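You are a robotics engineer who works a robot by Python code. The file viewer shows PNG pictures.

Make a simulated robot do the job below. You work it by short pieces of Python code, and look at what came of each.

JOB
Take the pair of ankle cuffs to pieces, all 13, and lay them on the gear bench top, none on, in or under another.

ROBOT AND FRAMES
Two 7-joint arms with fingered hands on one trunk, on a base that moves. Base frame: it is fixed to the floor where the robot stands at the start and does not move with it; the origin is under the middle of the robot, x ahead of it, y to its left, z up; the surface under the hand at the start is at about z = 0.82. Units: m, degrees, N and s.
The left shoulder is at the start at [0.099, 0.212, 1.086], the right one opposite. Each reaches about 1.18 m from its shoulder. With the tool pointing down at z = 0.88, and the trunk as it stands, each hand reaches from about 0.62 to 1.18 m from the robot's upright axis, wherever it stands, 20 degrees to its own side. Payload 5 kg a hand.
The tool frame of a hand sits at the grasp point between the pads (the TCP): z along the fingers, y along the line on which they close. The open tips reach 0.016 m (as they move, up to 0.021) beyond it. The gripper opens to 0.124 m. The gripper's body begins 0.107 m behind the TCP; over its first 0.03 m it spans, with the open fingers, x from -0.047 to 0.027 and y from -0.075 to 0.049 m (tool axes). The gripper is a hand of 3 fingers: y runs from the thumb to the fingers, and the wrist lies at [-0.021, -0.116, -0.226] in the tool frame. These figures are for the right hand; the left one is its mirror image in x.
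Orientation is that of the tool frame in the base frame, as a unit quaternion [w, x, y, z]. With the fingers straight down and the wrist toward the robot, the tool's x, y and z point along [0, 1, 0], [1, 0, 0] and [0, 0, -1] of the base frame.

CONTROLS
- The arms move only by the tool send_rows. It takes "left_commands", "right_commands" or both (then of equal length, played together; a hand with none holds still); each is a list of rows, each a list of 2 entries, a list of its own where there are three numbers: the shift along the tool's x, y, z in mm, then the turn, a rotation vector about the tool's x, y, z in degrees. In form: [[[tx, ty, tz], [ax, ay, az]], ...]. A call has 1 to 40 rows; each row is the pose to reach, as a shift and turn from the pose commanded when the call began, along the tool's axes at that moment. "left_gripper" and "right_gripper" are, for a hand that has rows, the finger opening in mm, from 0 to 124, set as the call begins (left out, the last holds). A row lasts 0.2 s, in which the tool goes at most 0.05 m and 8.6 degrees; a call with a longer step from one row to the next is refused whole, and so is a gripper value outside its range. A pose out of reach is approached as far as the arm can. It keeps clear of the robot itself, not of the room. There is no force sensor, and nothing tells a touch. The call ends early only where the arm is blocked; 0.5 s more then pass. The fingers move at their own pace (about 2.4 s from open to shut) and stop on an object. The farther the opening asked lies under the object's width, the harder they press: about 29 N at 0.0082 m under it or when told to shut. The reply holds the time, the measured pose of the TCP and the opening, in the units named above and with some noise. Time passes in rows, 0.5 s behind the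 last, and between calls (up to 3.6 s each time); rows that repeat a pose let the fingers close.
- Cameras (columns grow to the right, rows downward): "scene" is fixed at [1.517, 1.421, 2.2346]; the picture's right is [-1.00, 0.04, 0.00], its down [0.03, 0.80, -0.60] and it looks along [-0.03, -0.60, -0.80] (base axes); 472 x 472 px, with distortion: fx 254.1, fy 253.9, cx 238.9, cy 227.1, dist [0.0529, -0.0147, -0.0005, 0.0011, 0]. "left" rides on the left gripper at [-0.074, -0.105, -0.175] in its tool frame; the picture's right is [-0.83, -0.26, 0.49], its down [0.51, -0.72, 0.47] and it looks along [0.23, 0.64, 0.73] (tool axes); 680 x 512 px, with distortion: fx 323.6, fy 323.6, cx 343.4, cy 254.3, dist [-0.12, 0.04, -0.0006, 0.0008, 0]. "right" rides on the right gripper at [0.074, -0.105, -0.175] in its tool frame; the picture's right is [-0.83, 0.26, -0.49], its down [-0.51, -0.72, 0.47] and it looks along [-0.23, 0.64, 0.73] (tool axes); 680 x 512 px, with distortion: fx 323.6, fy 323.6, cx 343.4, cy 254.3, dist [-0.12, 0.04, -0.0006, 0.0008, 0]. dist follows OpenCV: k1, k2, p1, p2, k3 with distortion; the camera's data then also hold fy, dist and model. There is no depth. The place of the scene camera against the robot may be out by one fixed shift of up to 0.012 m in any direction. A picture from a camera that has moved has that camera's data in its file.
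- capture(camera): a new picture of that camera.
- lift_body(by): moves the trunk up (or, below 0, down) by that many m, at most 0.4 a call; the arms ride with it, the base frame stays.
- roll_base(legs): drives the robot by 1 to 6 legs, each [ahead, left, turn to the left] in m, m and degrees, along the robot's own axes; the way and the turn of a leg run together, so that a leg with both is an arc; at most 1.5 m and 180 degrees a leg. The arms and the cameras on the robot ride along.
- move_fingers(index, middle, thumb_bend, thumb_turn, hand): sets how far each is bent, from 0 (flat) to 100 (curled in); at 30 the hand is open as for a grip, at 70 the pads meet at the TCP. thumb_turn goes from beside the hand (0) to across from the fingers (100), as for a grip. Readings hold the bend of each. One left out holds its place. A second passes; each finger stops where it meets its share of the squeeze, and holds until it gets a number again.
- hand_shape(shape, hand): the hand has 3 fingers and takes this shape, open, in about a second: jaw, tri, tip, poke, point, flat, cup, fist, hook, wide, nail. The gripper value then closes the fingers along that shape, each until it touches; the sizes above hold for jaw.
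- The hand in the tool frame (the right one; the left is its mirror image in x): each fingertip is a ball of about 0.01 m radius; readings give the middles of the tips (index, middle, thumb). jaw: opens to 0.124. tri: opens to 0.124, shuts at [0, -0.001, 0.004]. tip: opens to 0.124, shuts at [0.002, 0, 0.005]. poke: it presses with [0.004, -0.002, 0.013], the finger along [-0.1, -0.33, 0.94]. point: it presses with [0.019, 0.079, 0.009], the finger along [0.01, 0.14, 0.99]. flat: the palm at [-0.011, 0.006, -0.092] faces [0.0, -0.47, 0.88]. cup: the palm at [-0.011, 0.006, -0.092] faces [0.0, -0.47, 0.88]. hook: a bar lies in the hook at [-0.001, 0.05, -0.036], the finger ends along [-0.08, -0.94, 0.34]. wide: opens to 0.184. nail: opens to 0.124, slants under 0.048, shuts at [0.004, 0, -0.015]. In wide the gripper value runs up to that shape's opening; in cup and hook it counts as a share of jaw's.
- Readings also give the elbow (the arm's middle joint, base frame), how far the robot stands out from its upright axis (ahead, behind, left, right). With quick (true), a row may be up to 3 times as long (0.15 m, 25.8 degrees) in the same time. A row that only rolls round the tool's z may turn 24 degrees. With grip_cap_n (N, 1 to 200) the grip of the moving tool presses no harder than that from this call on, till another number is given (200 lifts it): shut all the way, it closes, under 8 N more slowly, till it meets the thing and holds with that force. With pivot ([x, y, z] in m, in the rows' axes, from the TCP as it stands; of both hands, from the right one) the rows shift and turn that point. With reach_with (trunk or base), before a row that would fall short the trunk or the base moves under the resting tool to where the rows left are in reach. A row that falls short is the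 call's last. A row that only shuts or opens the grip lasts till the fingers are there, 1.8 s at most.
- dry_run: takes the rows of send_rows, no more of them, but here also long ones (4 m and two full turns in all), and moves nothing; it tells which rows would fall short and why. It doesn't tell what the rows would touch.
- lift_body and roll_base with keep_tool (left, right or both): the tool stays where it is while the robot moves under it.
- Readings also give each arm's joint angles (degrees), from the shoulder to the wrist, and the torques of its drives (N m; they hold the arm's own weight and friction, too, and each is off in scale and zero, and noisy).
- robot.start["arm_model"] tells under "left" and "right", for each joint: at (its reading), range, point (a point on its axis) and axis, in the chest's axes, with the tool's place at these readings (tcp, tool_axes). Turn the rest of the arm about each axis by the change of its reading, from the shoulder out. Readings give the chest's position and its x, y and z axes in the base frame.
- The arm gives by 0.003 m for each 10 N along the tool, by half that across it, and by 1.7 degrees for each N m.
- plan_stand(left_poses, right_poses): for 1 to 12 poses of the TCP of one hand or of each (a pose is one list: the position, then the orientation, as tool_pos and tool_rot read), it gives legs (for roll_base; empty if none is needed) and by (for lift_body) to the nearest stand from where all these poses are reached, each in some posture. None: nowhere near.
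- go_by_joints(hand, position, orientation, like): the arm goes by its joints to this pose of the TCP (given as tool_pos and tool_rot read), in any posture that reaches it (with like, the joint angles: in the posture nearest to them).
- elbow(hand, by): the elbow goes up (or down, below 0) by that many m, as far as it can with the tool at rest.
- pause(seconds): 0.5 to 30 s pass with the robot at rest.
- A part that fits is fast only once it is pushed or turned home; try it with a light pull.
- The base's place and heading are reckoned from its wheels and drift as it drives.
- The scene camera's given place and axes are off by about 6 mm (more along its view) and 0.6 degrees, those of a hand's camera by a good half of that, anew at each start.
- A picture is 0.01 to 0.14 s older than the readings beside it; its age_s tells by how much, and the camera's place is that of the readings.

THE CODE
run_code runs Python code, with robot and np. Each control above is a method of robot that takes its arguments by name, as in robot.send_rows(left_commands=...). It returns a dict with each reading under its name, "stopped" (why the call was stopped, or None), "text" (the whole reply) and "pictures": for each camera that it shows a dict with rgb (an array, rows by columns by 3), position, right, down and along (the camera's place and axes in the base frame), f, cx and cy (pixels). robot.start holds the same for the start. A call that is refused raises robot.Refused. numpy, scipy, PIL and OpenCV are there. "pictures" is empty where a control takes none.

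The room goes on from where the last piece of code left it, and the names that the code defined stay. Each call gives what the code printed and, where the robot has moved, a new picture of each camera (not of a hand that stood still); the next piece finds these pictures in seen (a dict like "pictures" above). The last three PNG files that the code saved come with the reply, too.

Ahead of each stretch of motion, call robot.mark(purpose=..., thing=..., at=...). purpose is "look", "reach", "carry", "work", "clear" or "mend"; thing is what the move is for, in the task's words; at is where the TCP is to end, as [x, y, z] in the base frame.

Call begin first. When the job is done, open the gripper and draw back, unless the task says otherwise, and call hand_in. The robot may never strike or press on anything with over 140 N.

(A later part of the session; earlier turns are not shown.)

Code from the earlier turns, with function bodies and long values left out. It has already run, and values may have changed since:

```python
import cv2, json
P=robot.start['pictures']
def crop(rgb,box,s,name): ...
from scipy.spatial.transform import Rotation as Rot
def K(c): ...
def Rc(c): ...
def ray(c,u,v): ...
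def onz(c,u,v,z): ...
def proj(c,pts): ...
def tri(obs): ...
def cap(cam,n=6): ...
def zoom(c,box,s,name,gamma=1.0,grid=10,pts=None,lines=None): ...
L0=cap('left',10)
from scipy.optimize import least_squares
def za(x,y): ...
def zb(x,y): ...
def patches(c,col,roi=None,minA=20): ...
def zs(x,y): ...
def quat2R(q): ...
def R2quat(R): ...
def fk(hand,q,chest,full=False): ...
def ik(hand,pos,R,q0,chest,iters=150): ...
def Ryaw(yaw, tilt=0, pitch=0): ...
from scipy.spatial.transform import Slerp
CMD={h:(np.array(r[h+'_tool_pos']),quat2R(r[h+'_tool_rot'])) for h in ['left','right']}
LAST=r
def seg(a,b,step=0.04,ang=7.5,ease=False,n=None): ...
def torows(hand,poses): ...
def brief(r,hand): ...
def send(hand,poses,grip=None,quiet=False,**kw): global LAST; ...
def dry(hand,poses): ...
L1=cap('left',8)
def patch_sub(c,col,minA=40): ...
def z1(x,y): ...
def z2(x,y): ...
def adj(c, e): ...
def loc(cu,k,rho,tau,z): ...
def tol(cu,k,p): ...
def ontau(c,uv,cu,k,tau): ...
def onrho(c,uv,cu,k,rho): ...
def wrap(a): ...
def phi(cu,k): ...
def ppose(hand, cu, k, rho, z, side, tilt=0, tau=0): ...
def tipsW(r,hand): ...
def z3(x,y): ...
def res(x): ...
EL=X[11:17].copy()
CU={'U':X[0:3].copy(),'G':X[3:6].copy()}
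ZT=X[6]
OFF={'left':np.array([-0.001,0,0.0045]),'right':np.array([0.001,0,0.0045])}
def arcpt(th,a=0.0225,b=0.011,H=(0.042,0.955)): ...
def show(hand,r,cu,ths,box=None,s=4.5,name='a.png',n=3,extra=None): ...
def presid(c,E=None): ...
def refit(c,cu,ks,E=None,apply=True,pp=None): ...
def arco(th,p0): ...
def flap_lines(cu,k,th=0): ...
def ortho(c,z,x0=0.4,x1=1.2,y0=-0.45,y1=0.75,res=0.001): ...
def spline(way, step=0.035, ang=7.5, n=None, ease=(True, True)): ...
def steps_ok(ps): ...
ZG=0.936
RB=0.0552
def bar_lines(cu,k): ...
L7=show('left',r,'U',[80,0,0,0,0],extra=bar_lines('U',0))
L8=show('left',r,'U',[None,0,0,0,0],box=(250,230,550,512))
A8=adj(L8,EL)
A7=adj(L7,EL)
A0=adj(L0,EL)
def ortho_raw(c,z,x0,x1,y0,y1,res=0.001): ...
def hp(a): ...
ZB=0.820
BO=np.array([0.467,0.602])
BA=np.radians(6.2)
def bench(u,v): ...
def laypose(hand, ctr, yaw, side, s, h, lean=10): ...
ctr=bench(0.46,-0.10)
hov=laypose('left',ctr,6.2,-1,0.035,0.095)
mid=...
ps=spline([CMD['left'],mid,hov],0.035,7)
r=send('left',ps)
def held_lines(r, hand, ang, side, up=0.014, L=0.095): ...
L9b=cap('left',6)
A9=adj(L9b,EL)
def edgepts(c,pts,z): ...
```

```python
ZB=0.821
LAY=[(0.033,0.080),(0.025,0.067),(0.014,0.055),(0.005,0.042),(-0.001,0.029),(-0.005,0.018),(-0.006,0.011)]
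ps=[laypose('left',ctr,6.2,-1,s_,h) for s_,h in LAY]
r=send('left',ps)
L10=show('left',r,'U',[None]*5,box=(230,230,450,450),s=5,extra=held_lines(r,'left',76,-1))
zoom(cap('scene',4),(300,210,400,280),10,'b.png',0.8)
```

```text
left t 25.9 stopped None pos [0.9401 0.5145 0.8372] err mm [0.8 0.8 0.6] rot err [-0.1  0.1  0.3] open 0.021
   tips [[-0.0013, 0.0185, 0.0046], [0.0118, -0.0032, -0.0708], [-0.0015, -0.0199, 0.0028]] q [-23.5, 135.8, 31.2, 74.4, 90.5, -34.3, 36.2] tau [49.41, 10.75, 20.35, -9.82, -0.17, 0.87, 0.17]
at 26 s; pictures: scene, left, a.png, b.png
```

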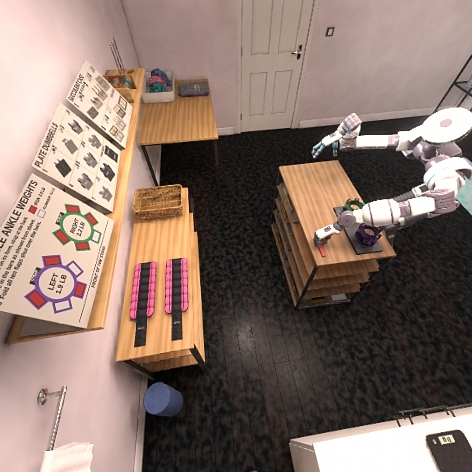

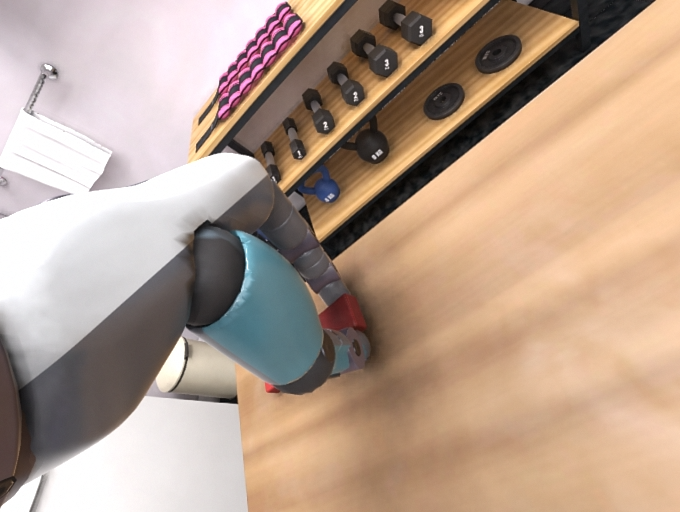

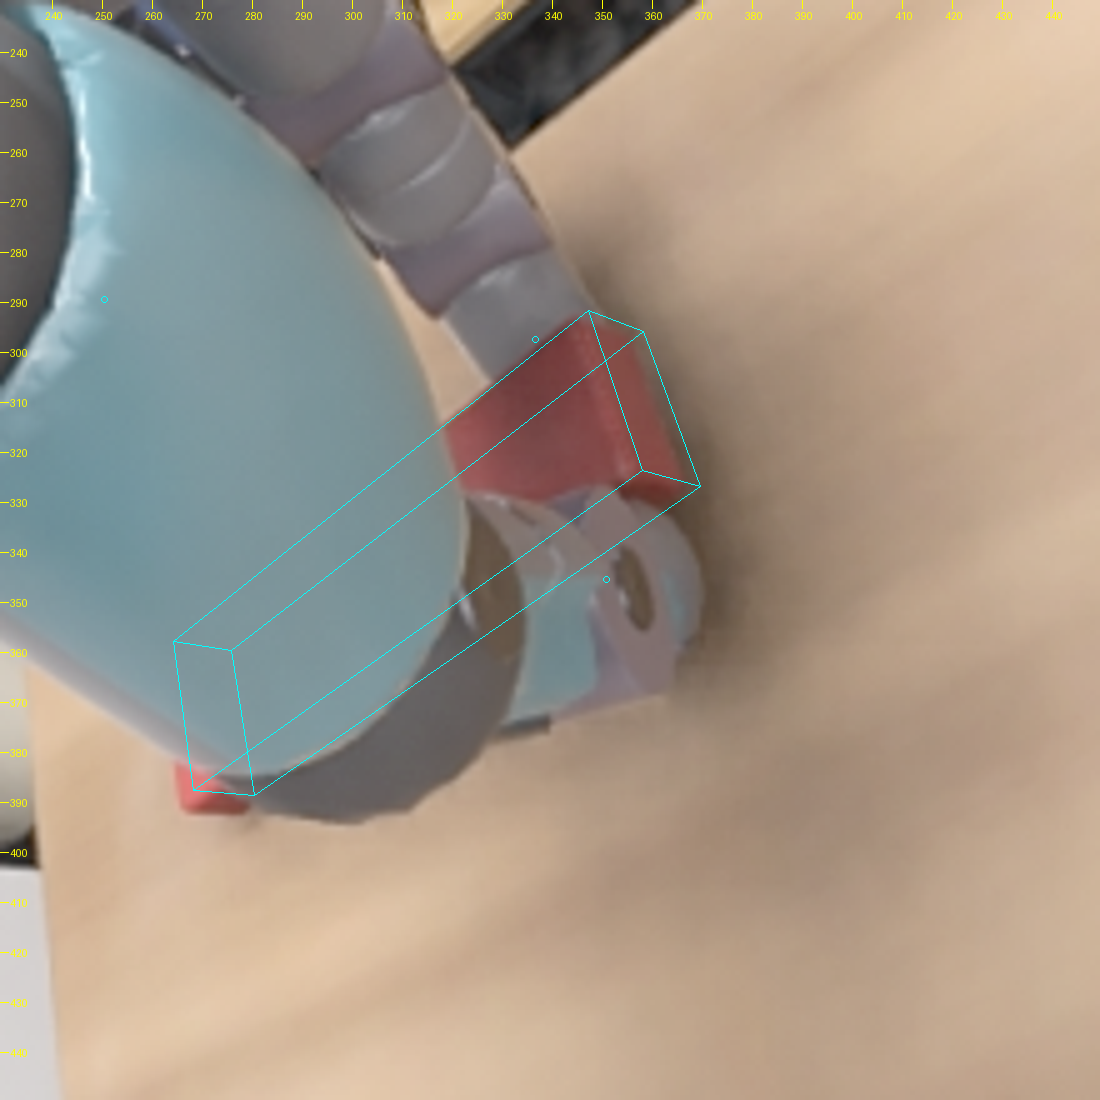

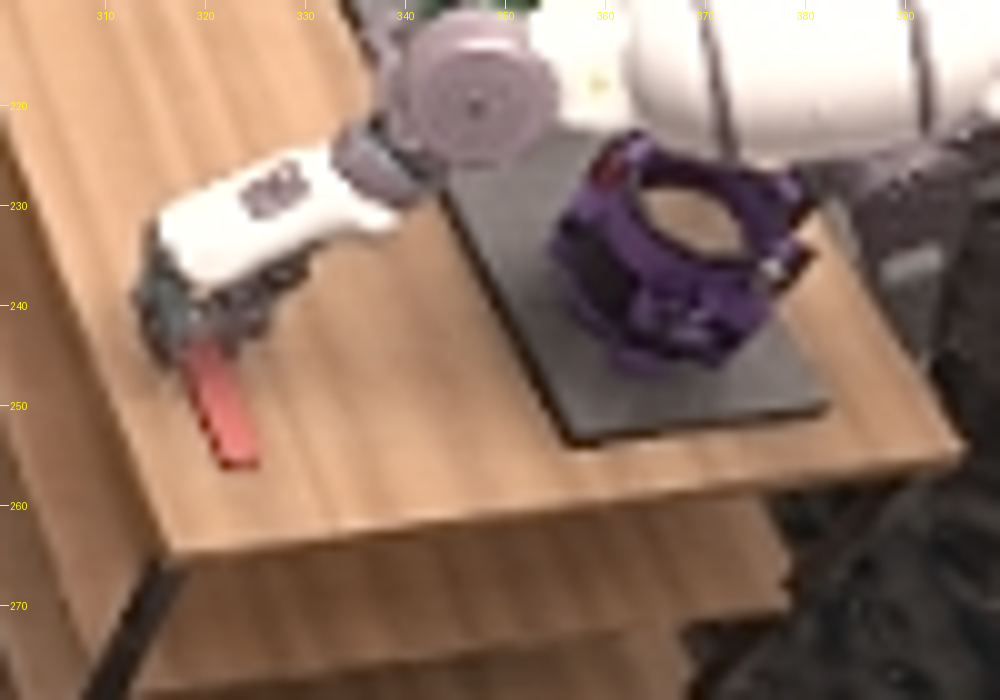

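```python
ER=np.zeros(6)
def Eof(hand): return EL if hand=='left' else ER
def patch_obs(c,A,cu,ks):
    rgb=c['rgb'].astype(float);r_,g_,b_=rgb[...,0],rgb[...,1],rgb[...,2]
    sig=(g_-(r_+b_)/2) if cu=='G' else (b_+r_)/2-g_
    obs=[]
    for k in ks:
        poly=proj(A,[loc(CU[cu],k,0.0507+a,b,ZT+0.0003) for a,b in [(-.005,-.0103),(-.005,.0103),(.005,.0103),(.005,-.0103)]])
        q=proj(A,loc(CU[cu],k,0.0507,0,ZT+0.0003))[0]
        if not(15<q[0]<665 and 12<q[1]<500): continue
        area=cv2.contourArea(poly.astype(np.float32));u,v=int(round(q[0])),int(round(q[1]))
        lvl=np.percentile(sig[v-3:v+4,u-3:u+4],80)
        if lvl<18: continue
        n,lab,st_,ce=cv2.connectedComponentsWithStats((sig>lvl*0.5).astype(np.uint8),connectivity=4)
        best=[(np.linalg.norm(ce[i]-q),i) for i in range(1,n) if 0.7<st_[i,4]/area<1.4]
        if best and min(best)[0]<12: obs.append((k,ce[min(best)[1]]))
    return obs
def refit2(hand,c,cu,ks,apply=True):
    A=adj(c,Eof(hand));obs=patch_obs(c,A,cu,ks)
    if not obs: print('no patches');return
    f=lambda x:np.r_[np.concatenate([proj(A,loc(x,k,0.0507,0,ZT+0.0003))[0]-p for k,p in obs]),(x[2]-CU[cu][2])*0.5]
    s=least_squares(f,CU[cu],x_scale=[.001,.001,1]);print('refit',cu,[k for k,p in obs],s.x,'delta',s.x-CU[cu],'rms',np.sqrt(np.mean(s.fun**2)).round(2))
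    if apply: CU[cu]=s.x
TH={'U':[80,0,0,0,0],'G':[0]*5}
NAMES=['back-left','front-left','front','front-right','back-right'];CN={'U':'purple','G':'green'}
FP=(0.0635,0.9515)
def mix(Ra,Rb,s): return Slerp([0,1],Rot.from_matrix([Ra,Rb]))(s).as_matrix()
def to_flap(hand,cu,k,side,release=True,zt=1.0):
    p0,R0=CMD[hand];b=ppose(hand,cu,k,*FP,side);a=(b[0]+[0,0,0.03],b[1])
    if release:
        robot.mark(purpose='clear',thing='bar laid on the bench',at=(p0+[0,0,0.03]).tolist())
        send(hand,[CMD[hand]],grip=42,quiet=True)
        up=(p0+[0,0,0.03],R0);m1=p0*0.7+a[0]*0.3;m1[2]=zt-0.035;m2=p0*0.25+a[0]*0.75;m2[2]=zt+0.01
        way=[CMD[hand],up,(m1,mix(R0,b[1],0.35)),(m2,mix(R0,b[1],0.8)),a]
    else: way=[CMD[hand],a]
    ps=spline(way,0.038,7.5,ease=(True,False))+[(b[0]+[0,0,dz],b[1]) for dz in [0.014,0.004,0]]
    d=robot.dry_run(**{hand+'_commands':torows(hand,ps)})
    assert 'every row is in reach' in d['text'],d['text']
    robot.mark(purpose='reach',thing=f'{NAMES[k]} flap of the {CN[cu]} ankle cuff',at=b[0].tolist())
    r=send(hand,ps,grip=None if release else 42)
    c=show(hand,r,cu,TH[cu])
    refit2(hand,c,cu,[i for i in range(5) if TH[cu][i]==0])
    print([tol(CU[cu],k,p) for p in tipsW(r,hand)[[0,2]]])
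    return r,c
r,c=to_flap('left','U',1,-1)
```

```text
left t 31.4 stopped None pos [0.6066 0.5457 0.9554] err mm [-0.8  1.4 -0.6] rot err [-0.1 -0.2  0.3] open 0.0408
   tips [[-0.0013, 0.0314, 0.0056], [0.0127, -0.0043, -0.0564], [0.0003, -0.0316, 0.0042]] q [56.2, 102.1, -15.0, 123.5, 67.7, -74.4, 71.7] tau [19.48, 30.27, 25.23, -3.47, -1.32, 0.6, -0.09]
refit U [1, 2, 3, 4] [0.6479 0.4917 7.4927] delta [ 0.0019 -0.001   0.6927] rms 0.2
[array([ 0.0662, -0.0315,  0.9499]), array([0.0688, 0.0315, 0.9511])]
at 31 s; pictures: scene, left, a.png
```

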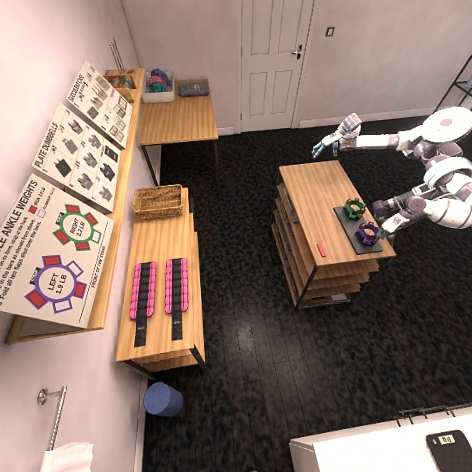

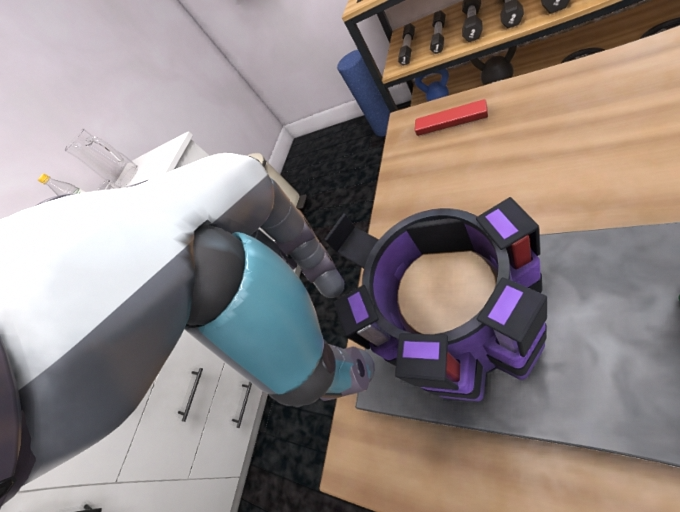

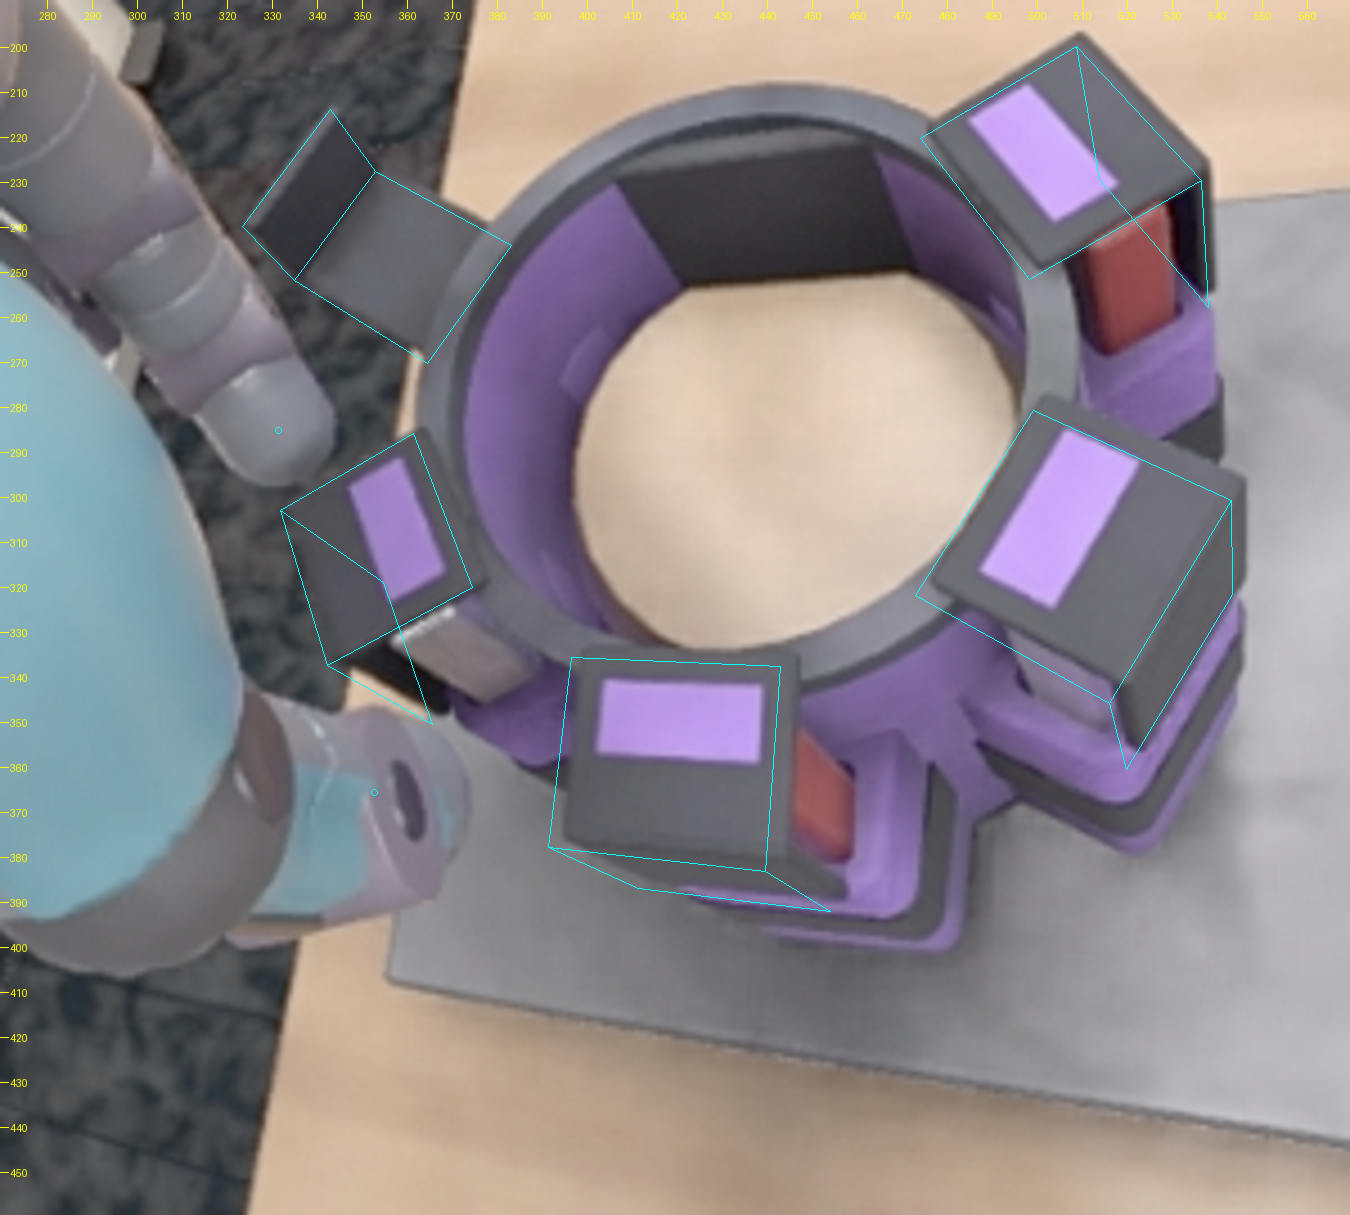

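```python
BIAS=np.zeros(3)
def pp_(hand,cu,k,rho,z,side,tilt=0):
    p,R=ppose(hand,cu,k,rho,z,side,tilt);return (p+BIAS,R)
def open_flap(hand,cu,k,side,lean=40,lean_arc=0):
    global BIAS
    BIAS=-0.5*(np.array(LAST[hand+'_tool_pos'])-CMD[hand][0])
    b=pp_(hand,cu,k,*FP,side)
    r=send(hand,[b]*3,grip=0,grip_cap_n=10)
    print([tol(CU[cu],k,p) for p in tipsW(r,hand)[[0,2]]])
    assert 0.018<r[hand+'_opening']<0.031
    ps=[pp_(hand,cu,k,*arco(t,FP),side,lean_arc*t/82) for t in [6,17,32,48,63,75,82]]
    robot.mark(purpose='work',thing=f'{NAMES[k]} flap of the {CN[cu]} ankle cuff',at=ps[-1][0].tolist())
    r=send(hand,ps);TH[cu][k]=78
    c=show(hand,r,cu,TH[cu],name='b.png',s=3.5)
    assert 0.018<r[hand+'_opening']<0.031
    g=pp_(hand,cu,k,RB,ZG,side,lean)
    robot.mark(purpose='reach',thing=f'bar in the {NAMES[k]} pocket of the {CN[cu]} cuff',at=g[0].tolist())
    ps=[CMD[hand]]+spline([CMD[hand],pp_(hand,cu,k,0.078,0.940,side,(lean+lean_arc)/2),g],0.012,7.5)
    r=send(hand,ps,grip=42)
    c=show(hand,r,cu,TH[cu],extra=bar_lines(cu,k))
    refit2(hand,c,cu,[i for i in range(5) if TH[cu][i]==0],apply=False)
    print([tol(CU[cu],k,p) for p in tipsW(r,hand)[[0,2]]])
    return r,c
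r,c=open_flap('left','U',1,-1,lean_arc=20)
```

```text
left t 32.5 stopped None pos [0.6102 0.543  0.9572] err mm [1.2 0.8 0.9] rot err [-0.1 -0.1 -0.1] open 0.0233
   tips [[-0.0018, 0.0224, 0.0059], [0.0127, -0.0043, -0.0564], [-0.0005, -0.0231, 0.0026]] q [54.8, 101.0, -12.7, 123.4, 67.0, -76.4, 72.5] tau [19.28, 30.6, 26.8, -3.0, -0.95, 0.78, 0.18]
[array([ 0.0619, -0.0237,  0.9513]), array([0.0631, 0.0218, 0.9546])]
left t 34.5 stopped None pos [0.5887 0.5702 0.9307] err mm [-0.5  2.2  0.3] rot err [-0.1  0.2  0.1] open 0.0235
   tips [[-0.0016, 0.0204, 0.0053], [0.0126, -0.003, -0.0702], [0.0003, -0.0215, 0.0029]] q [72.8, 114.2, -44.8, 123.5, 74.3, -41.2, 76.2] tau [10.75, 24.94, 25.24, -2.72, 0.05, 1.53, 0.04]
left t 37.1 stopped None pos [0.612  0.5367 0.9403] err mm [-0.5 -1.   1.2] rot err [-0.1  0.   0.2] open 0.0426
   tips [[-0.0008, 0.0306, 0.0051], [0.0128, -0.0038, -0.0568], [0.0002, -0.0323, 0.003]] q [78.9, 113.6, -55.0, 123.1, 76.9, -22.4, 81.8] tau [10.31, 25.68, 28.19, -3.21, -0.18, 1.76, 0.04]
refit U [2, 3, 4] [0.6459 0.4946 7.7726] delta [-0.002   0.0029  0.2799] rms 0.07
[array([ 0.0536, -0.0295,  0.937 ]), array([0.0559, 0.0334, 0.9378])]
at 37 s; pictures: scene, left, b.png, a.png
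```

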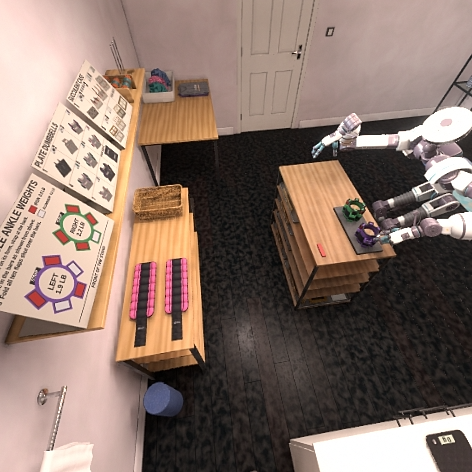

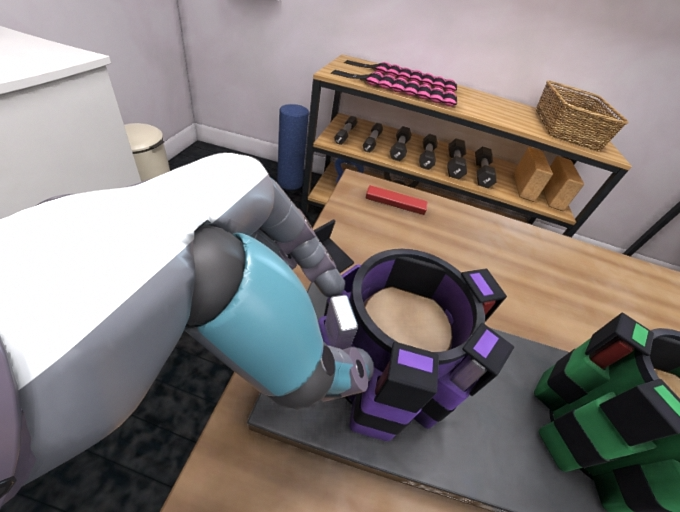

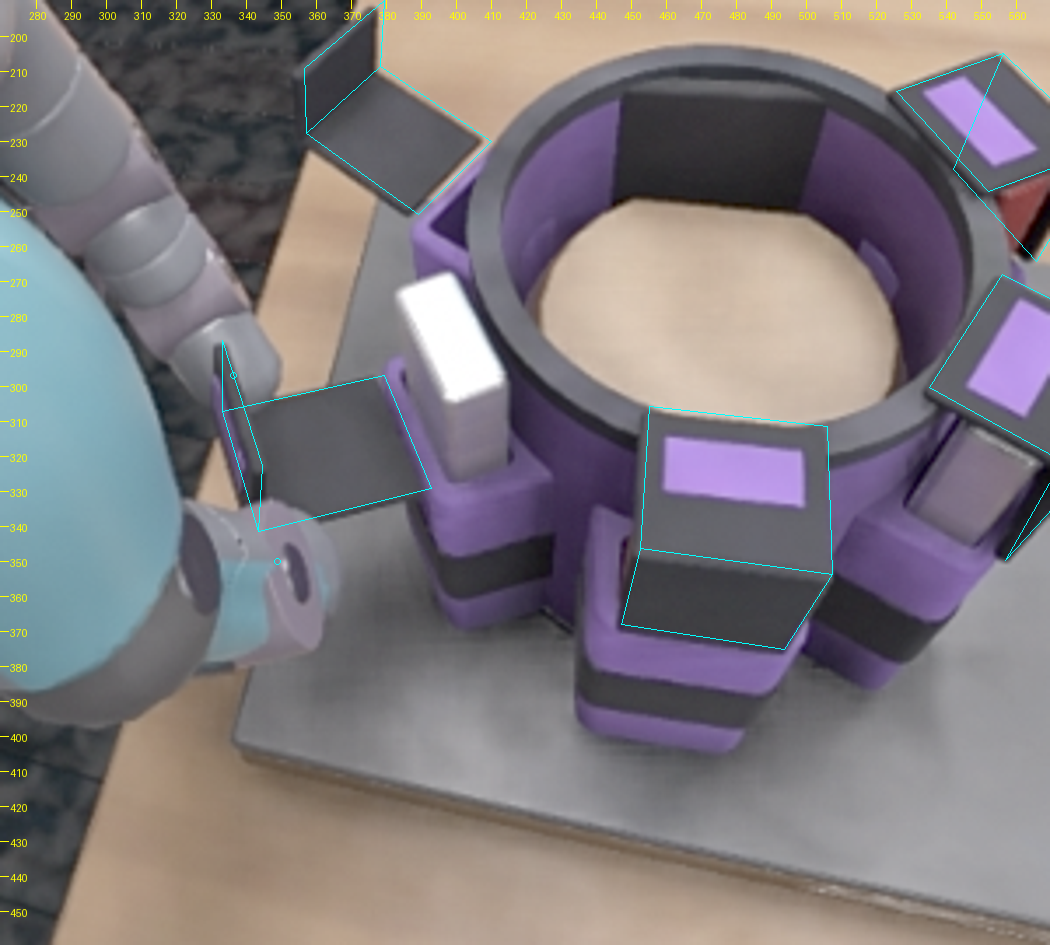

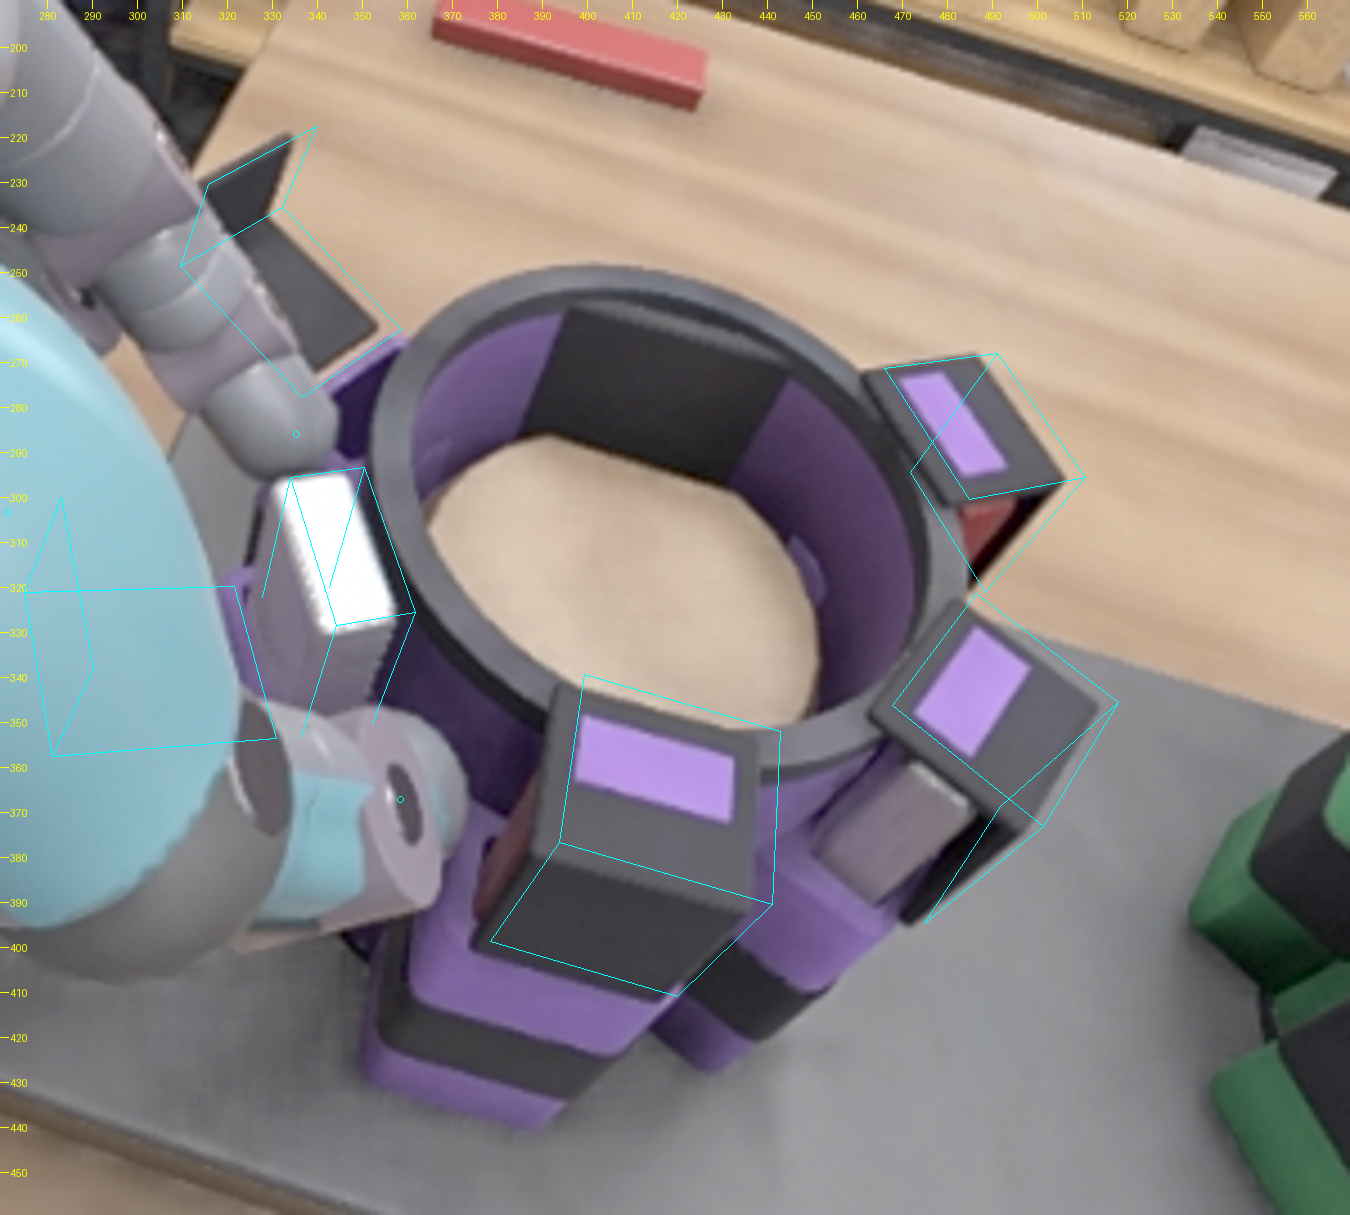

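```python
MOUNT={}
for h,c0 in [('left',P['left']),('right',P['right'])]:
    Rt=quat2R(robot.start[h+'_tool_rot']);pt=np.array(robot.start[h+'_tool_pos'])
    MOUNT[h]=(Rt.T@(c0['position']-pt),Rc(c0)@Rt)
print(MOUNT)
def tool_from_cam(hand,c):
    t,M=MOUNT[hand];R=Rc(c).T@M;return c['position']-R@t,R
for cc in [c,seen['left'],cap('left',1)]:
    p,R=tool_from_cam('left',cc);print(p,(p-CMD['left'][0])*1000,np.degrees(Rot.from_matrix(CMD['left'][1].T@R).as_rotvec()),cc['age_s'])
print(LAST['left_tool_pos'])
c2=cap('left',4)
refit2('left',c2,'U',[2,3,4],apply=False)
p,R=tool_from_cam('left',c2)
zoom(c2,(290,250,410,390),7,'a.png',0.6,pts=proj(adj(c2,EL),p+np.array(LAST['left_fingertips'])@R.T),lines=[proj(adj(c2,EL),l) for l in bar_lines('U',1)])
zoom(L7,(290,250,410,390),7,'b.png',0.6)
```

```text
{'left': (array([-0.0732, -0.1057, -0.1754]), array([[-0.8303, -0.263 ,  0.4914],
       [ 0.5073, -0.7219,  0.4707],
       [ 0.2309,  0.6401,  0.7328]])), 'right': (array([ 0.0748, -0.1049, -0.1754]), array([[-0.8289,  0.2638, -0.4933],
       [-0.5092, -0.7208,  0.4702],
       [-0.2316,  0.641 ,  0.7318]]))}
[0.6132 0.5397 0.9388] [ 0.7483  2.0243 -0.2678] [-0.1815  0.0174  0.2359] 0.039
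[0.6132 0.5397 0.9388] [ 0.7483  2.0243 -0.2678] [-0.1815  0.0174  0.2359] 0.039
[0.6132 0.5397 0.9388] [ 0.7483  2.0243 -0.2678] [-0.1815  0.0174  0.2359] 0.039
[0.612, 0.5367, 0.9403]
refit U [2, 3, 4] [0.6459 0.4946 7.7726] delta [-0.002   0.0029  0.2799] rms 0.06
at 37 s; pictures: a.png, b.png
```

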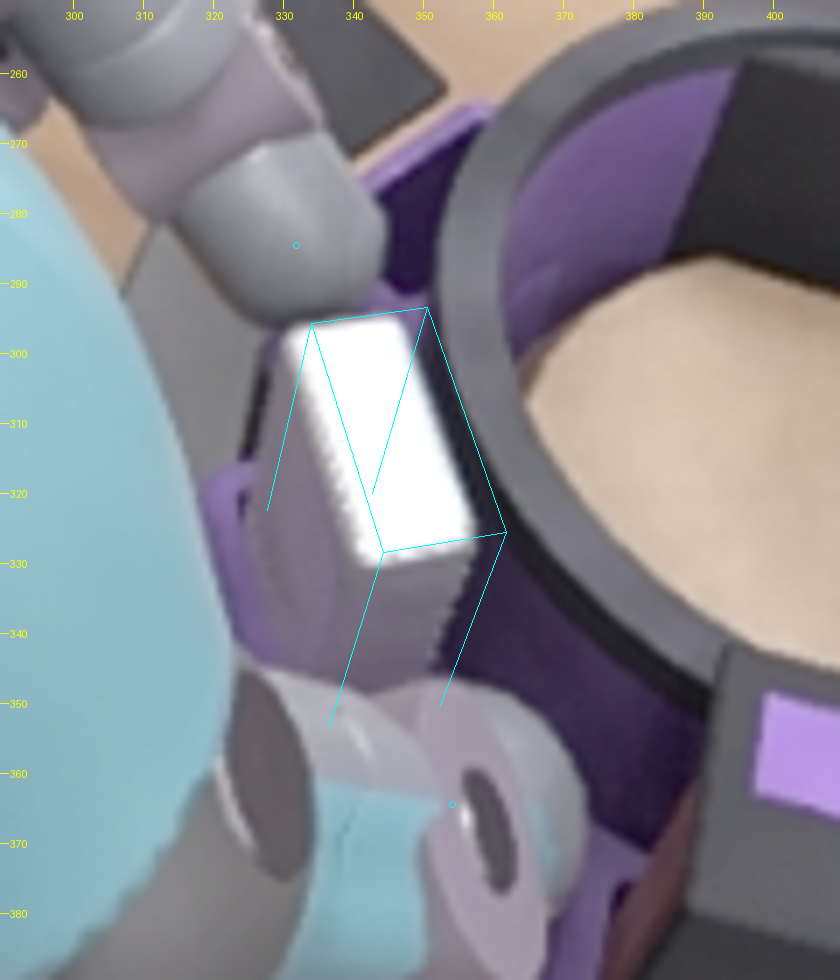

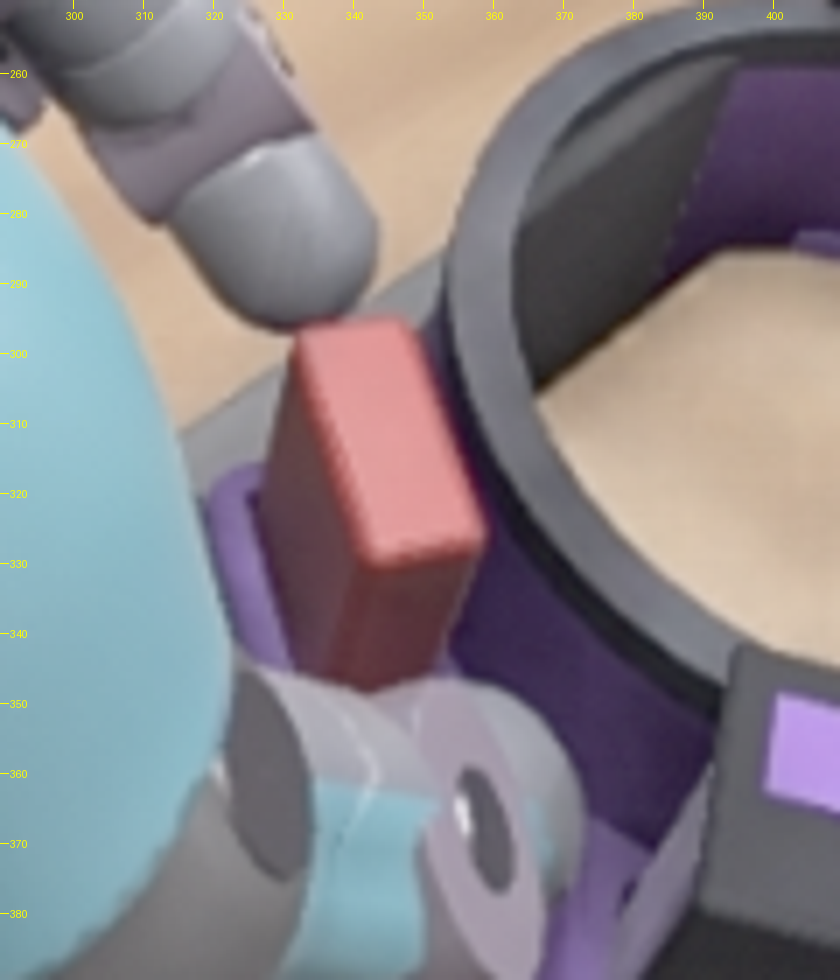

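```python
def take_bar(hand,cu,k,side,uv,yaw=6.2,d=(0,0,0),cap_n=24,zmid=1.05,ang=40,lean=10):
    p0,R0=CMD[hand];a=np.radians(phi(cu,k))
    p0=p0+np.array([d[0]*np.cos(a)-d[1]*np.sin(a),d[0]*np.sin(a)+d[1]*np.cos(a),d[2]])
    r=send(hand,[(p0,R0)]*(1 if d==(0,0,0) else 3),grip=0,grip_cap_n=cap_n)
    assert 0.018<r[hand+'_opening']<0.028
    ctr=bench(*uv);hov=laypose(hand,ctr,yaw,side,0.036,0.10,lean)
    ups=[(p0+[0,0,dz],R0) for dz in [0.005,0.016,0.033,0.054,0.078,0.102]]
    top=(p0+[0,0,0.122],R0)
    m1=top[0]*0.75+hov[0]*0.25;m1[2]=zmid+0.012;m2=top[0]*0.3+hov[0]*0.7;m2[2]=zmid-0.03
    ps=ups+spline([ups[-1],top,(m1,mix(R0,hov[1],0.35)),(m2,mix(R0,hov[1],0.8)),hov],0.036,7.5,ease=(False,True))
    dd=robot.dry_run(**{hand+'_commands':torows(hand,ps)})
    assert 'every row is in reach' in dd['text'],dd['text']
    robot.mark(purpose='carry',thing=f'bar from the {NAMES[k]} pocket of the {CN[cu]} cuff',at=laypose(hand,ctr,yaw,side,-0.006,0.011,lean)[0].tolist())
    r=send(hand,ps)
    c=show(hand,r,cu,[None]*5,box=(250,230,470,450) if hand=='left' else (215,230,435,450),s=4,extra=held_lines(r,hand,ang,side),name='b.png')
    global PEND;PEND=(hand,ctr,yaw,side,lean)
    return r,c
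def lay():
    hand,ctr,yaw,side,lean=PEND
    assert 0.018<LAST[hand+'_opening']<0.028
    r=send(hand,[laypose(hand,ctr,yaw,side,s_,h,lean) for s_,h in LAY])
    c=show(hand,r,'U',[None]*5,box=(230,200,480,450) if hand=='left' else (205,200,455,450),s=3.5,extra=held_lines(r,hand,86-lean,side),name='c.png')
    return r,c
r,c=take_bar('left','U',1,-1,(0.40,-0.10))
```

```text
left t 38.7 stopped None pos [0.6121 0.5372 0.94  ] err mm [-0.4 -0.5  0.9] rot err [-0.1  0.   0.2] open 0.0227
   tips [[-0.0025, 0.0183, 0.0053], [0.0129, -0.004, -0.061], [-0.0002, -0.0221, 0.0028]] q [78.9, 113.6, -55.0, 123.1, 76.8, -22.5, 81.9] tau [11.34, 24.91, 26.57, -2.85, -0.14, 1.98, -0.12]
left t 43.2 stopped None pos [0.874  0.5494 0.9244] err mm [-1.1  0.4 -1.2] rot err [ 0.1 -0.2  0.1] open 0.0202
   tips [[-0.0039, 0.0186, 0.0044], [0.0124, -0.0028, -0.0712], [-0.0013, -0.0216, 0.0037]] q [94.8, 53.7, -31.6, 83.7, 45.9, -85.2, 13.0] tau [44.88, 15.12, 23.77, 6.99, -0.38, 1.42, 0.18]
at 43 s; pictures: scene, left, b.png
```

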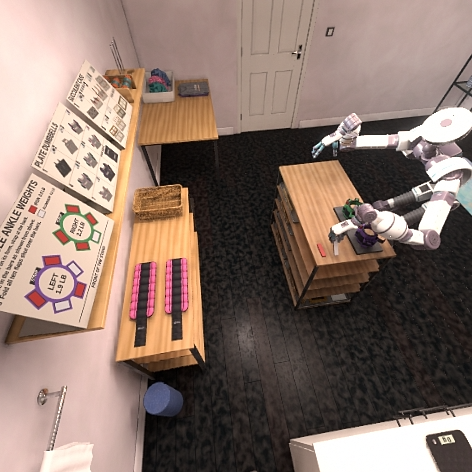

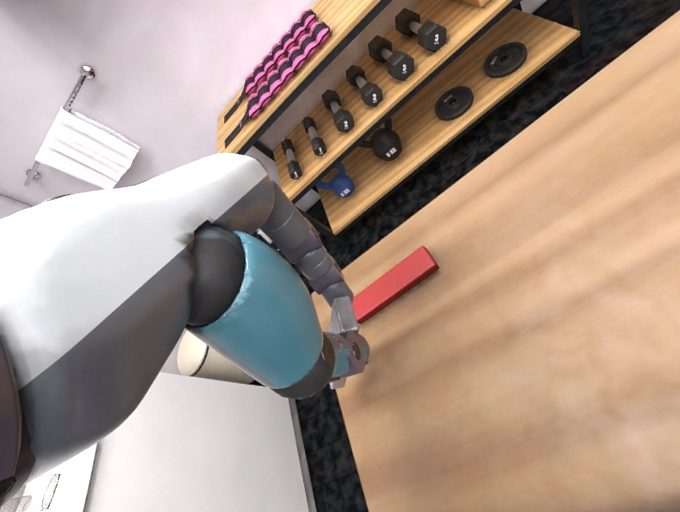

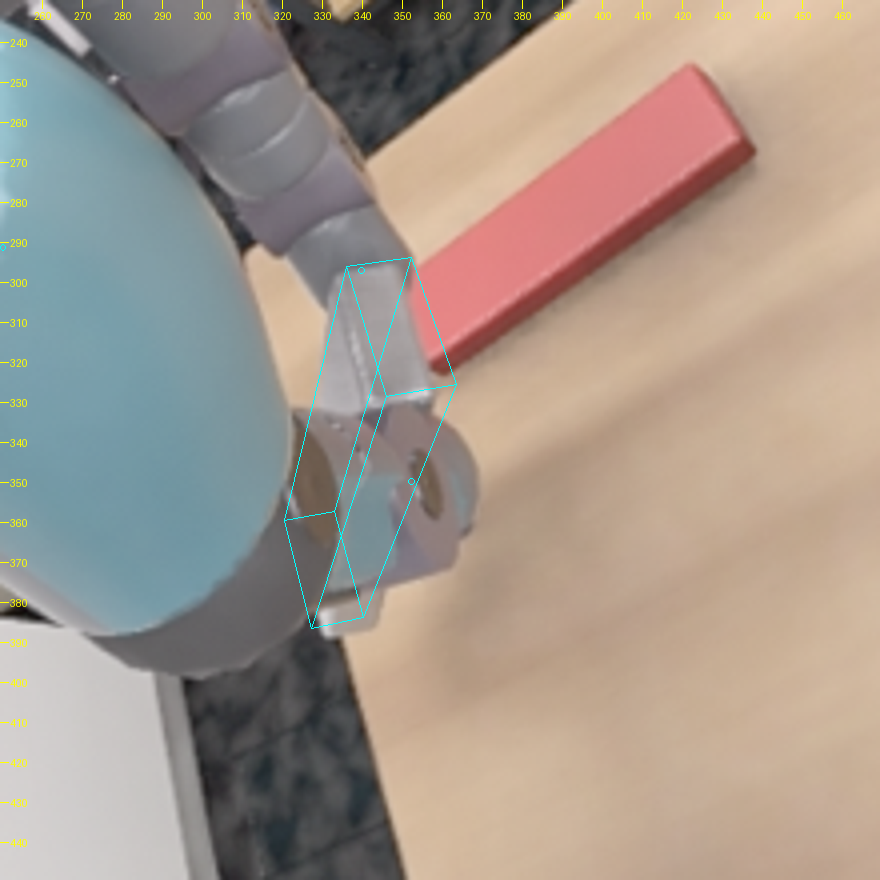

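```python
def jac(hand,q,chest):
    p,R,pts,axs=fk(hand,q,chest,True);return p,R,np.vstack([np.cross(axs,p-pts).T,axs.T]),pts
def track(hand,poses,q=None):
    chest=(np.array(LAST['chest position']),np.array(LAST['chest axes']).T);q=np.array(LAST[hand+'_joint angles'] if q is None else q,float);out=[]
    for pt,Rt in poses:
        for it in range(8):
            p,R,J,pts=jac(hand,q,chest);e=np.r_[pt-p,Rot.from_matrix(Rt@R.T).as_rotvec()]
            q=q+np.degrees(J.T@np.linalg.solve(J@J.T+1e-5*np.eye(6),e))
        out.append((q.copy(),pts))
    return out
def armclear(hand,poses):
    best=(9,)
    for i,(q,pts) in enumerate(track(hand,poses)):
        chain=np.vstack([np.linspace(pts[3],pts[4],6),np.linspace(pts[4],pts[5],12),pts[6:7]])
        for cu in CU:
            dr=np.maximum(np.linalg.norm(chain[:,:2]-CU[cu][:2],axis=1)-0.1,0);dz=np.maximum(chain[:,2]-0.956,0)
            dist=np.hypot(dr,dz)
            if dist.min()<best[0]: best=(round(dist.min(),3),i,cu,chain[dist.argmin()].round(3),pts[3].round(3))
    return best
print(LAST['left_elbow'])
hand,ctr,yaw,side,lean=PEND
print(armclear('left',[laypose(hand,ctr,yaw,side,s_,h,lean) for s_,h in LAY]))
zoom(cap('scene',4),(300,170,472,290),7,'a.png',0.9)
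```

```text
[0.3707, 0.5862, 0.9578]
(np.float64(0.022), 6, 'U', array([0.549, 0.548, 0.974]), array([0.36 , 0.576, 0.917]))
at 43 s; pictures: a.png
```

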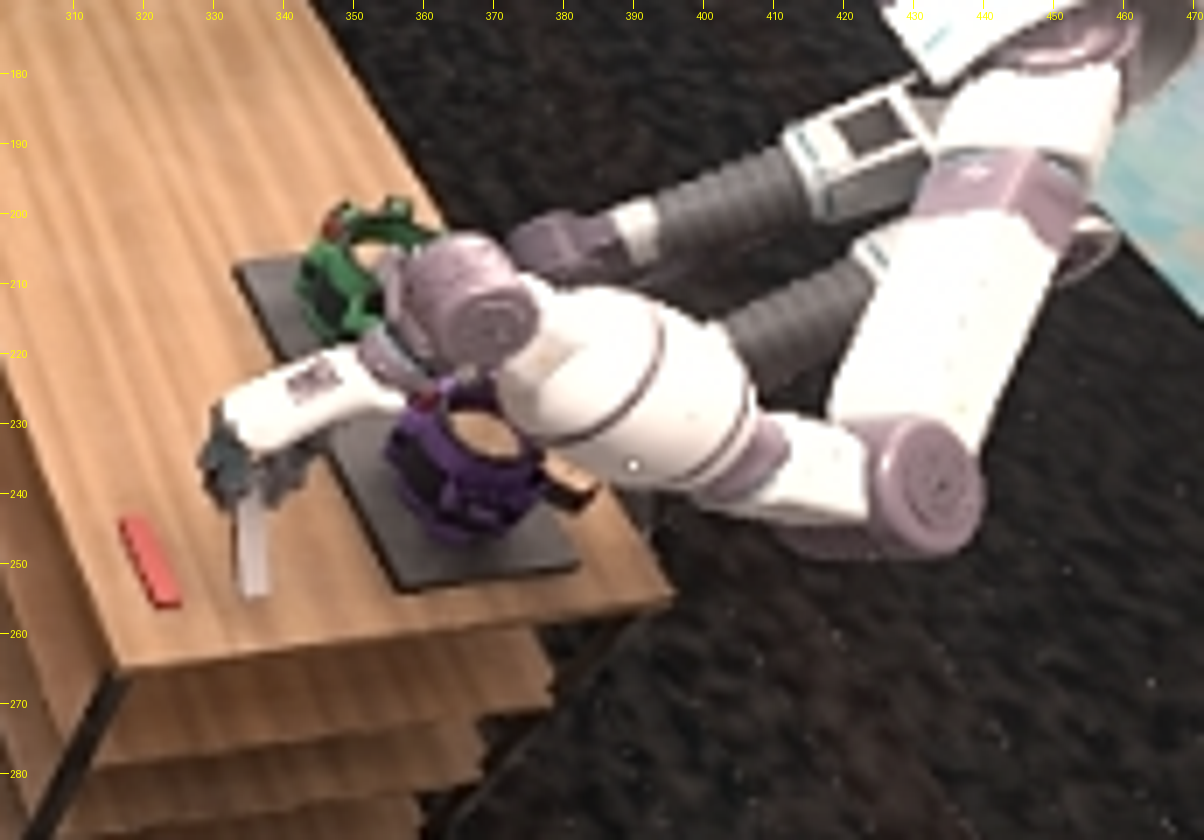

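```python
robot.mark(purpose='carry',thing='bar from the front-left pocket of the purple cuff',at=laypose(hand,ctr,yaw,side,-0.006,0.011,lean)[0].tolist())
r=robot.elbow(hand='left',by=0.25);LAST=r;brief(r,'left');print(r['left_elbow'])
ac=armclear('left',[laypose(hand,ctr,yaw,side,s_,h,lean) for s_,h in LAY]);print(ac)
if ac[0]>0.10: r,c=lay();print(r['left_elbow'])
```

```text
left t 46.8 stopped None pos [0.8755 0.5488 0.9244] err mm [ 0.4 -0.2 -1.2] rot err [ 0.1 -0.1  0.1] open 0.0198
   tips [[-0.0039, 0.0186, 0.0044], [0.0124, -0.0028, -0.0712], [-0.003, -0.0217, 0.0032]] q [157.7, 60.2, -129.0, 83.6, 79.2, -52.2, 31.0] tau [44.27, -17.87, 29.77, -5.26, -0.63, 0.92, 0.08]
[0.333, 0.615, 1.2075]
(np.float64(0.081), 6, 'U', array([0.799, 0.488, 1.019]), array([0.361, 0.602, 1.188]))
at 47 s; pictures: scene
```

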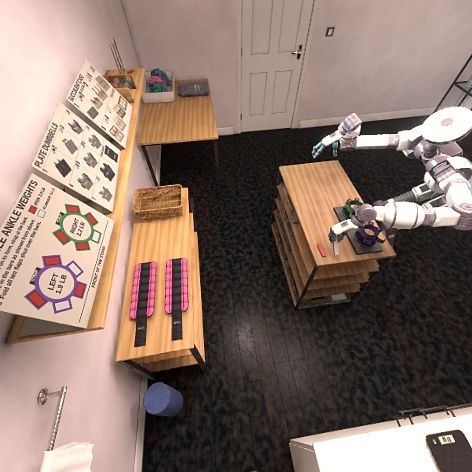

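```python
def obst():
    pts=[]
    for cu in CU:
        pts+=[loc(CU[cu],k,0.046,0,0.952) for k in np.arange(0,6,0.5)]
        for k in range(5):
            pts+=list(flap_lines(cu,k,TH[cu][k])[0][:4])
    return np.array(pts)
def clear_q(pts):
    O=obst()
    chain=np.vstack([np.linspace(pts[3],pts[4],6),np.linspace(pts[4],pts[5],12),pts[6:7]])
    rad=np.r_[[0.055]*6,[0.06]+[0.068]*7+[0.06,0.055,0.05,0.05],0.04]
    d=np.linalg.norm(chain[:,None]-O[None],axis=2).min(1)-rad
    db=np.where(chain[:,0]>0.42,chain[:,2]-ZB-rad,9)
    return min(d.min(),db.min()),int(d.argmin())
def armclear(hand,poses):
    T=track(hand,poses);cl=[clear_q(p) for q,p in T];i=int(np.argmin([c_[0] for c_ in cl]))
    print('arm clearance %.3f at row %d/%d link %d; last elbow'%(cl[i][0],i,len(T),cl[i][1]),T[-1][1][3].round(2),'last q',T[-1][0].round())
    return cl[i][0]
if armclear('left',[laypose(hand,ctr,yaw,side,s_,h,lean) for s_,h in LAY])>0.035:
    r,c=lay();print(r['left_elbow'])
```

```text
arm clearance 0.074 at row 6/7 link 15; last elbow [0.36 0.6  1.19] last q [ 151.   58. -131.   87.   71.  -47.   43.]
left t 48.4 stopped None pos [0.8791 0.5069 0.8368] err mm [-0.6 -0.3  0.2] rot err [0.  0.2 0.1] open 0.019
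   tips [[-0.0041, 0.0148, 0.0052], [0.0124, -0.0028, -0.0712], [-0.0021, -0.0202, 0.003]] q [145.4, 60.5, -119.4, 86.9, 68.5, -52.4, 39.6] tau [42.29, -10.53, 27.61, -4.07, -0.56, 0.86, 0.16]
[0.3506, 0.6138, 1.1505]
at 48 s; pictures: scene, left, c.png
```

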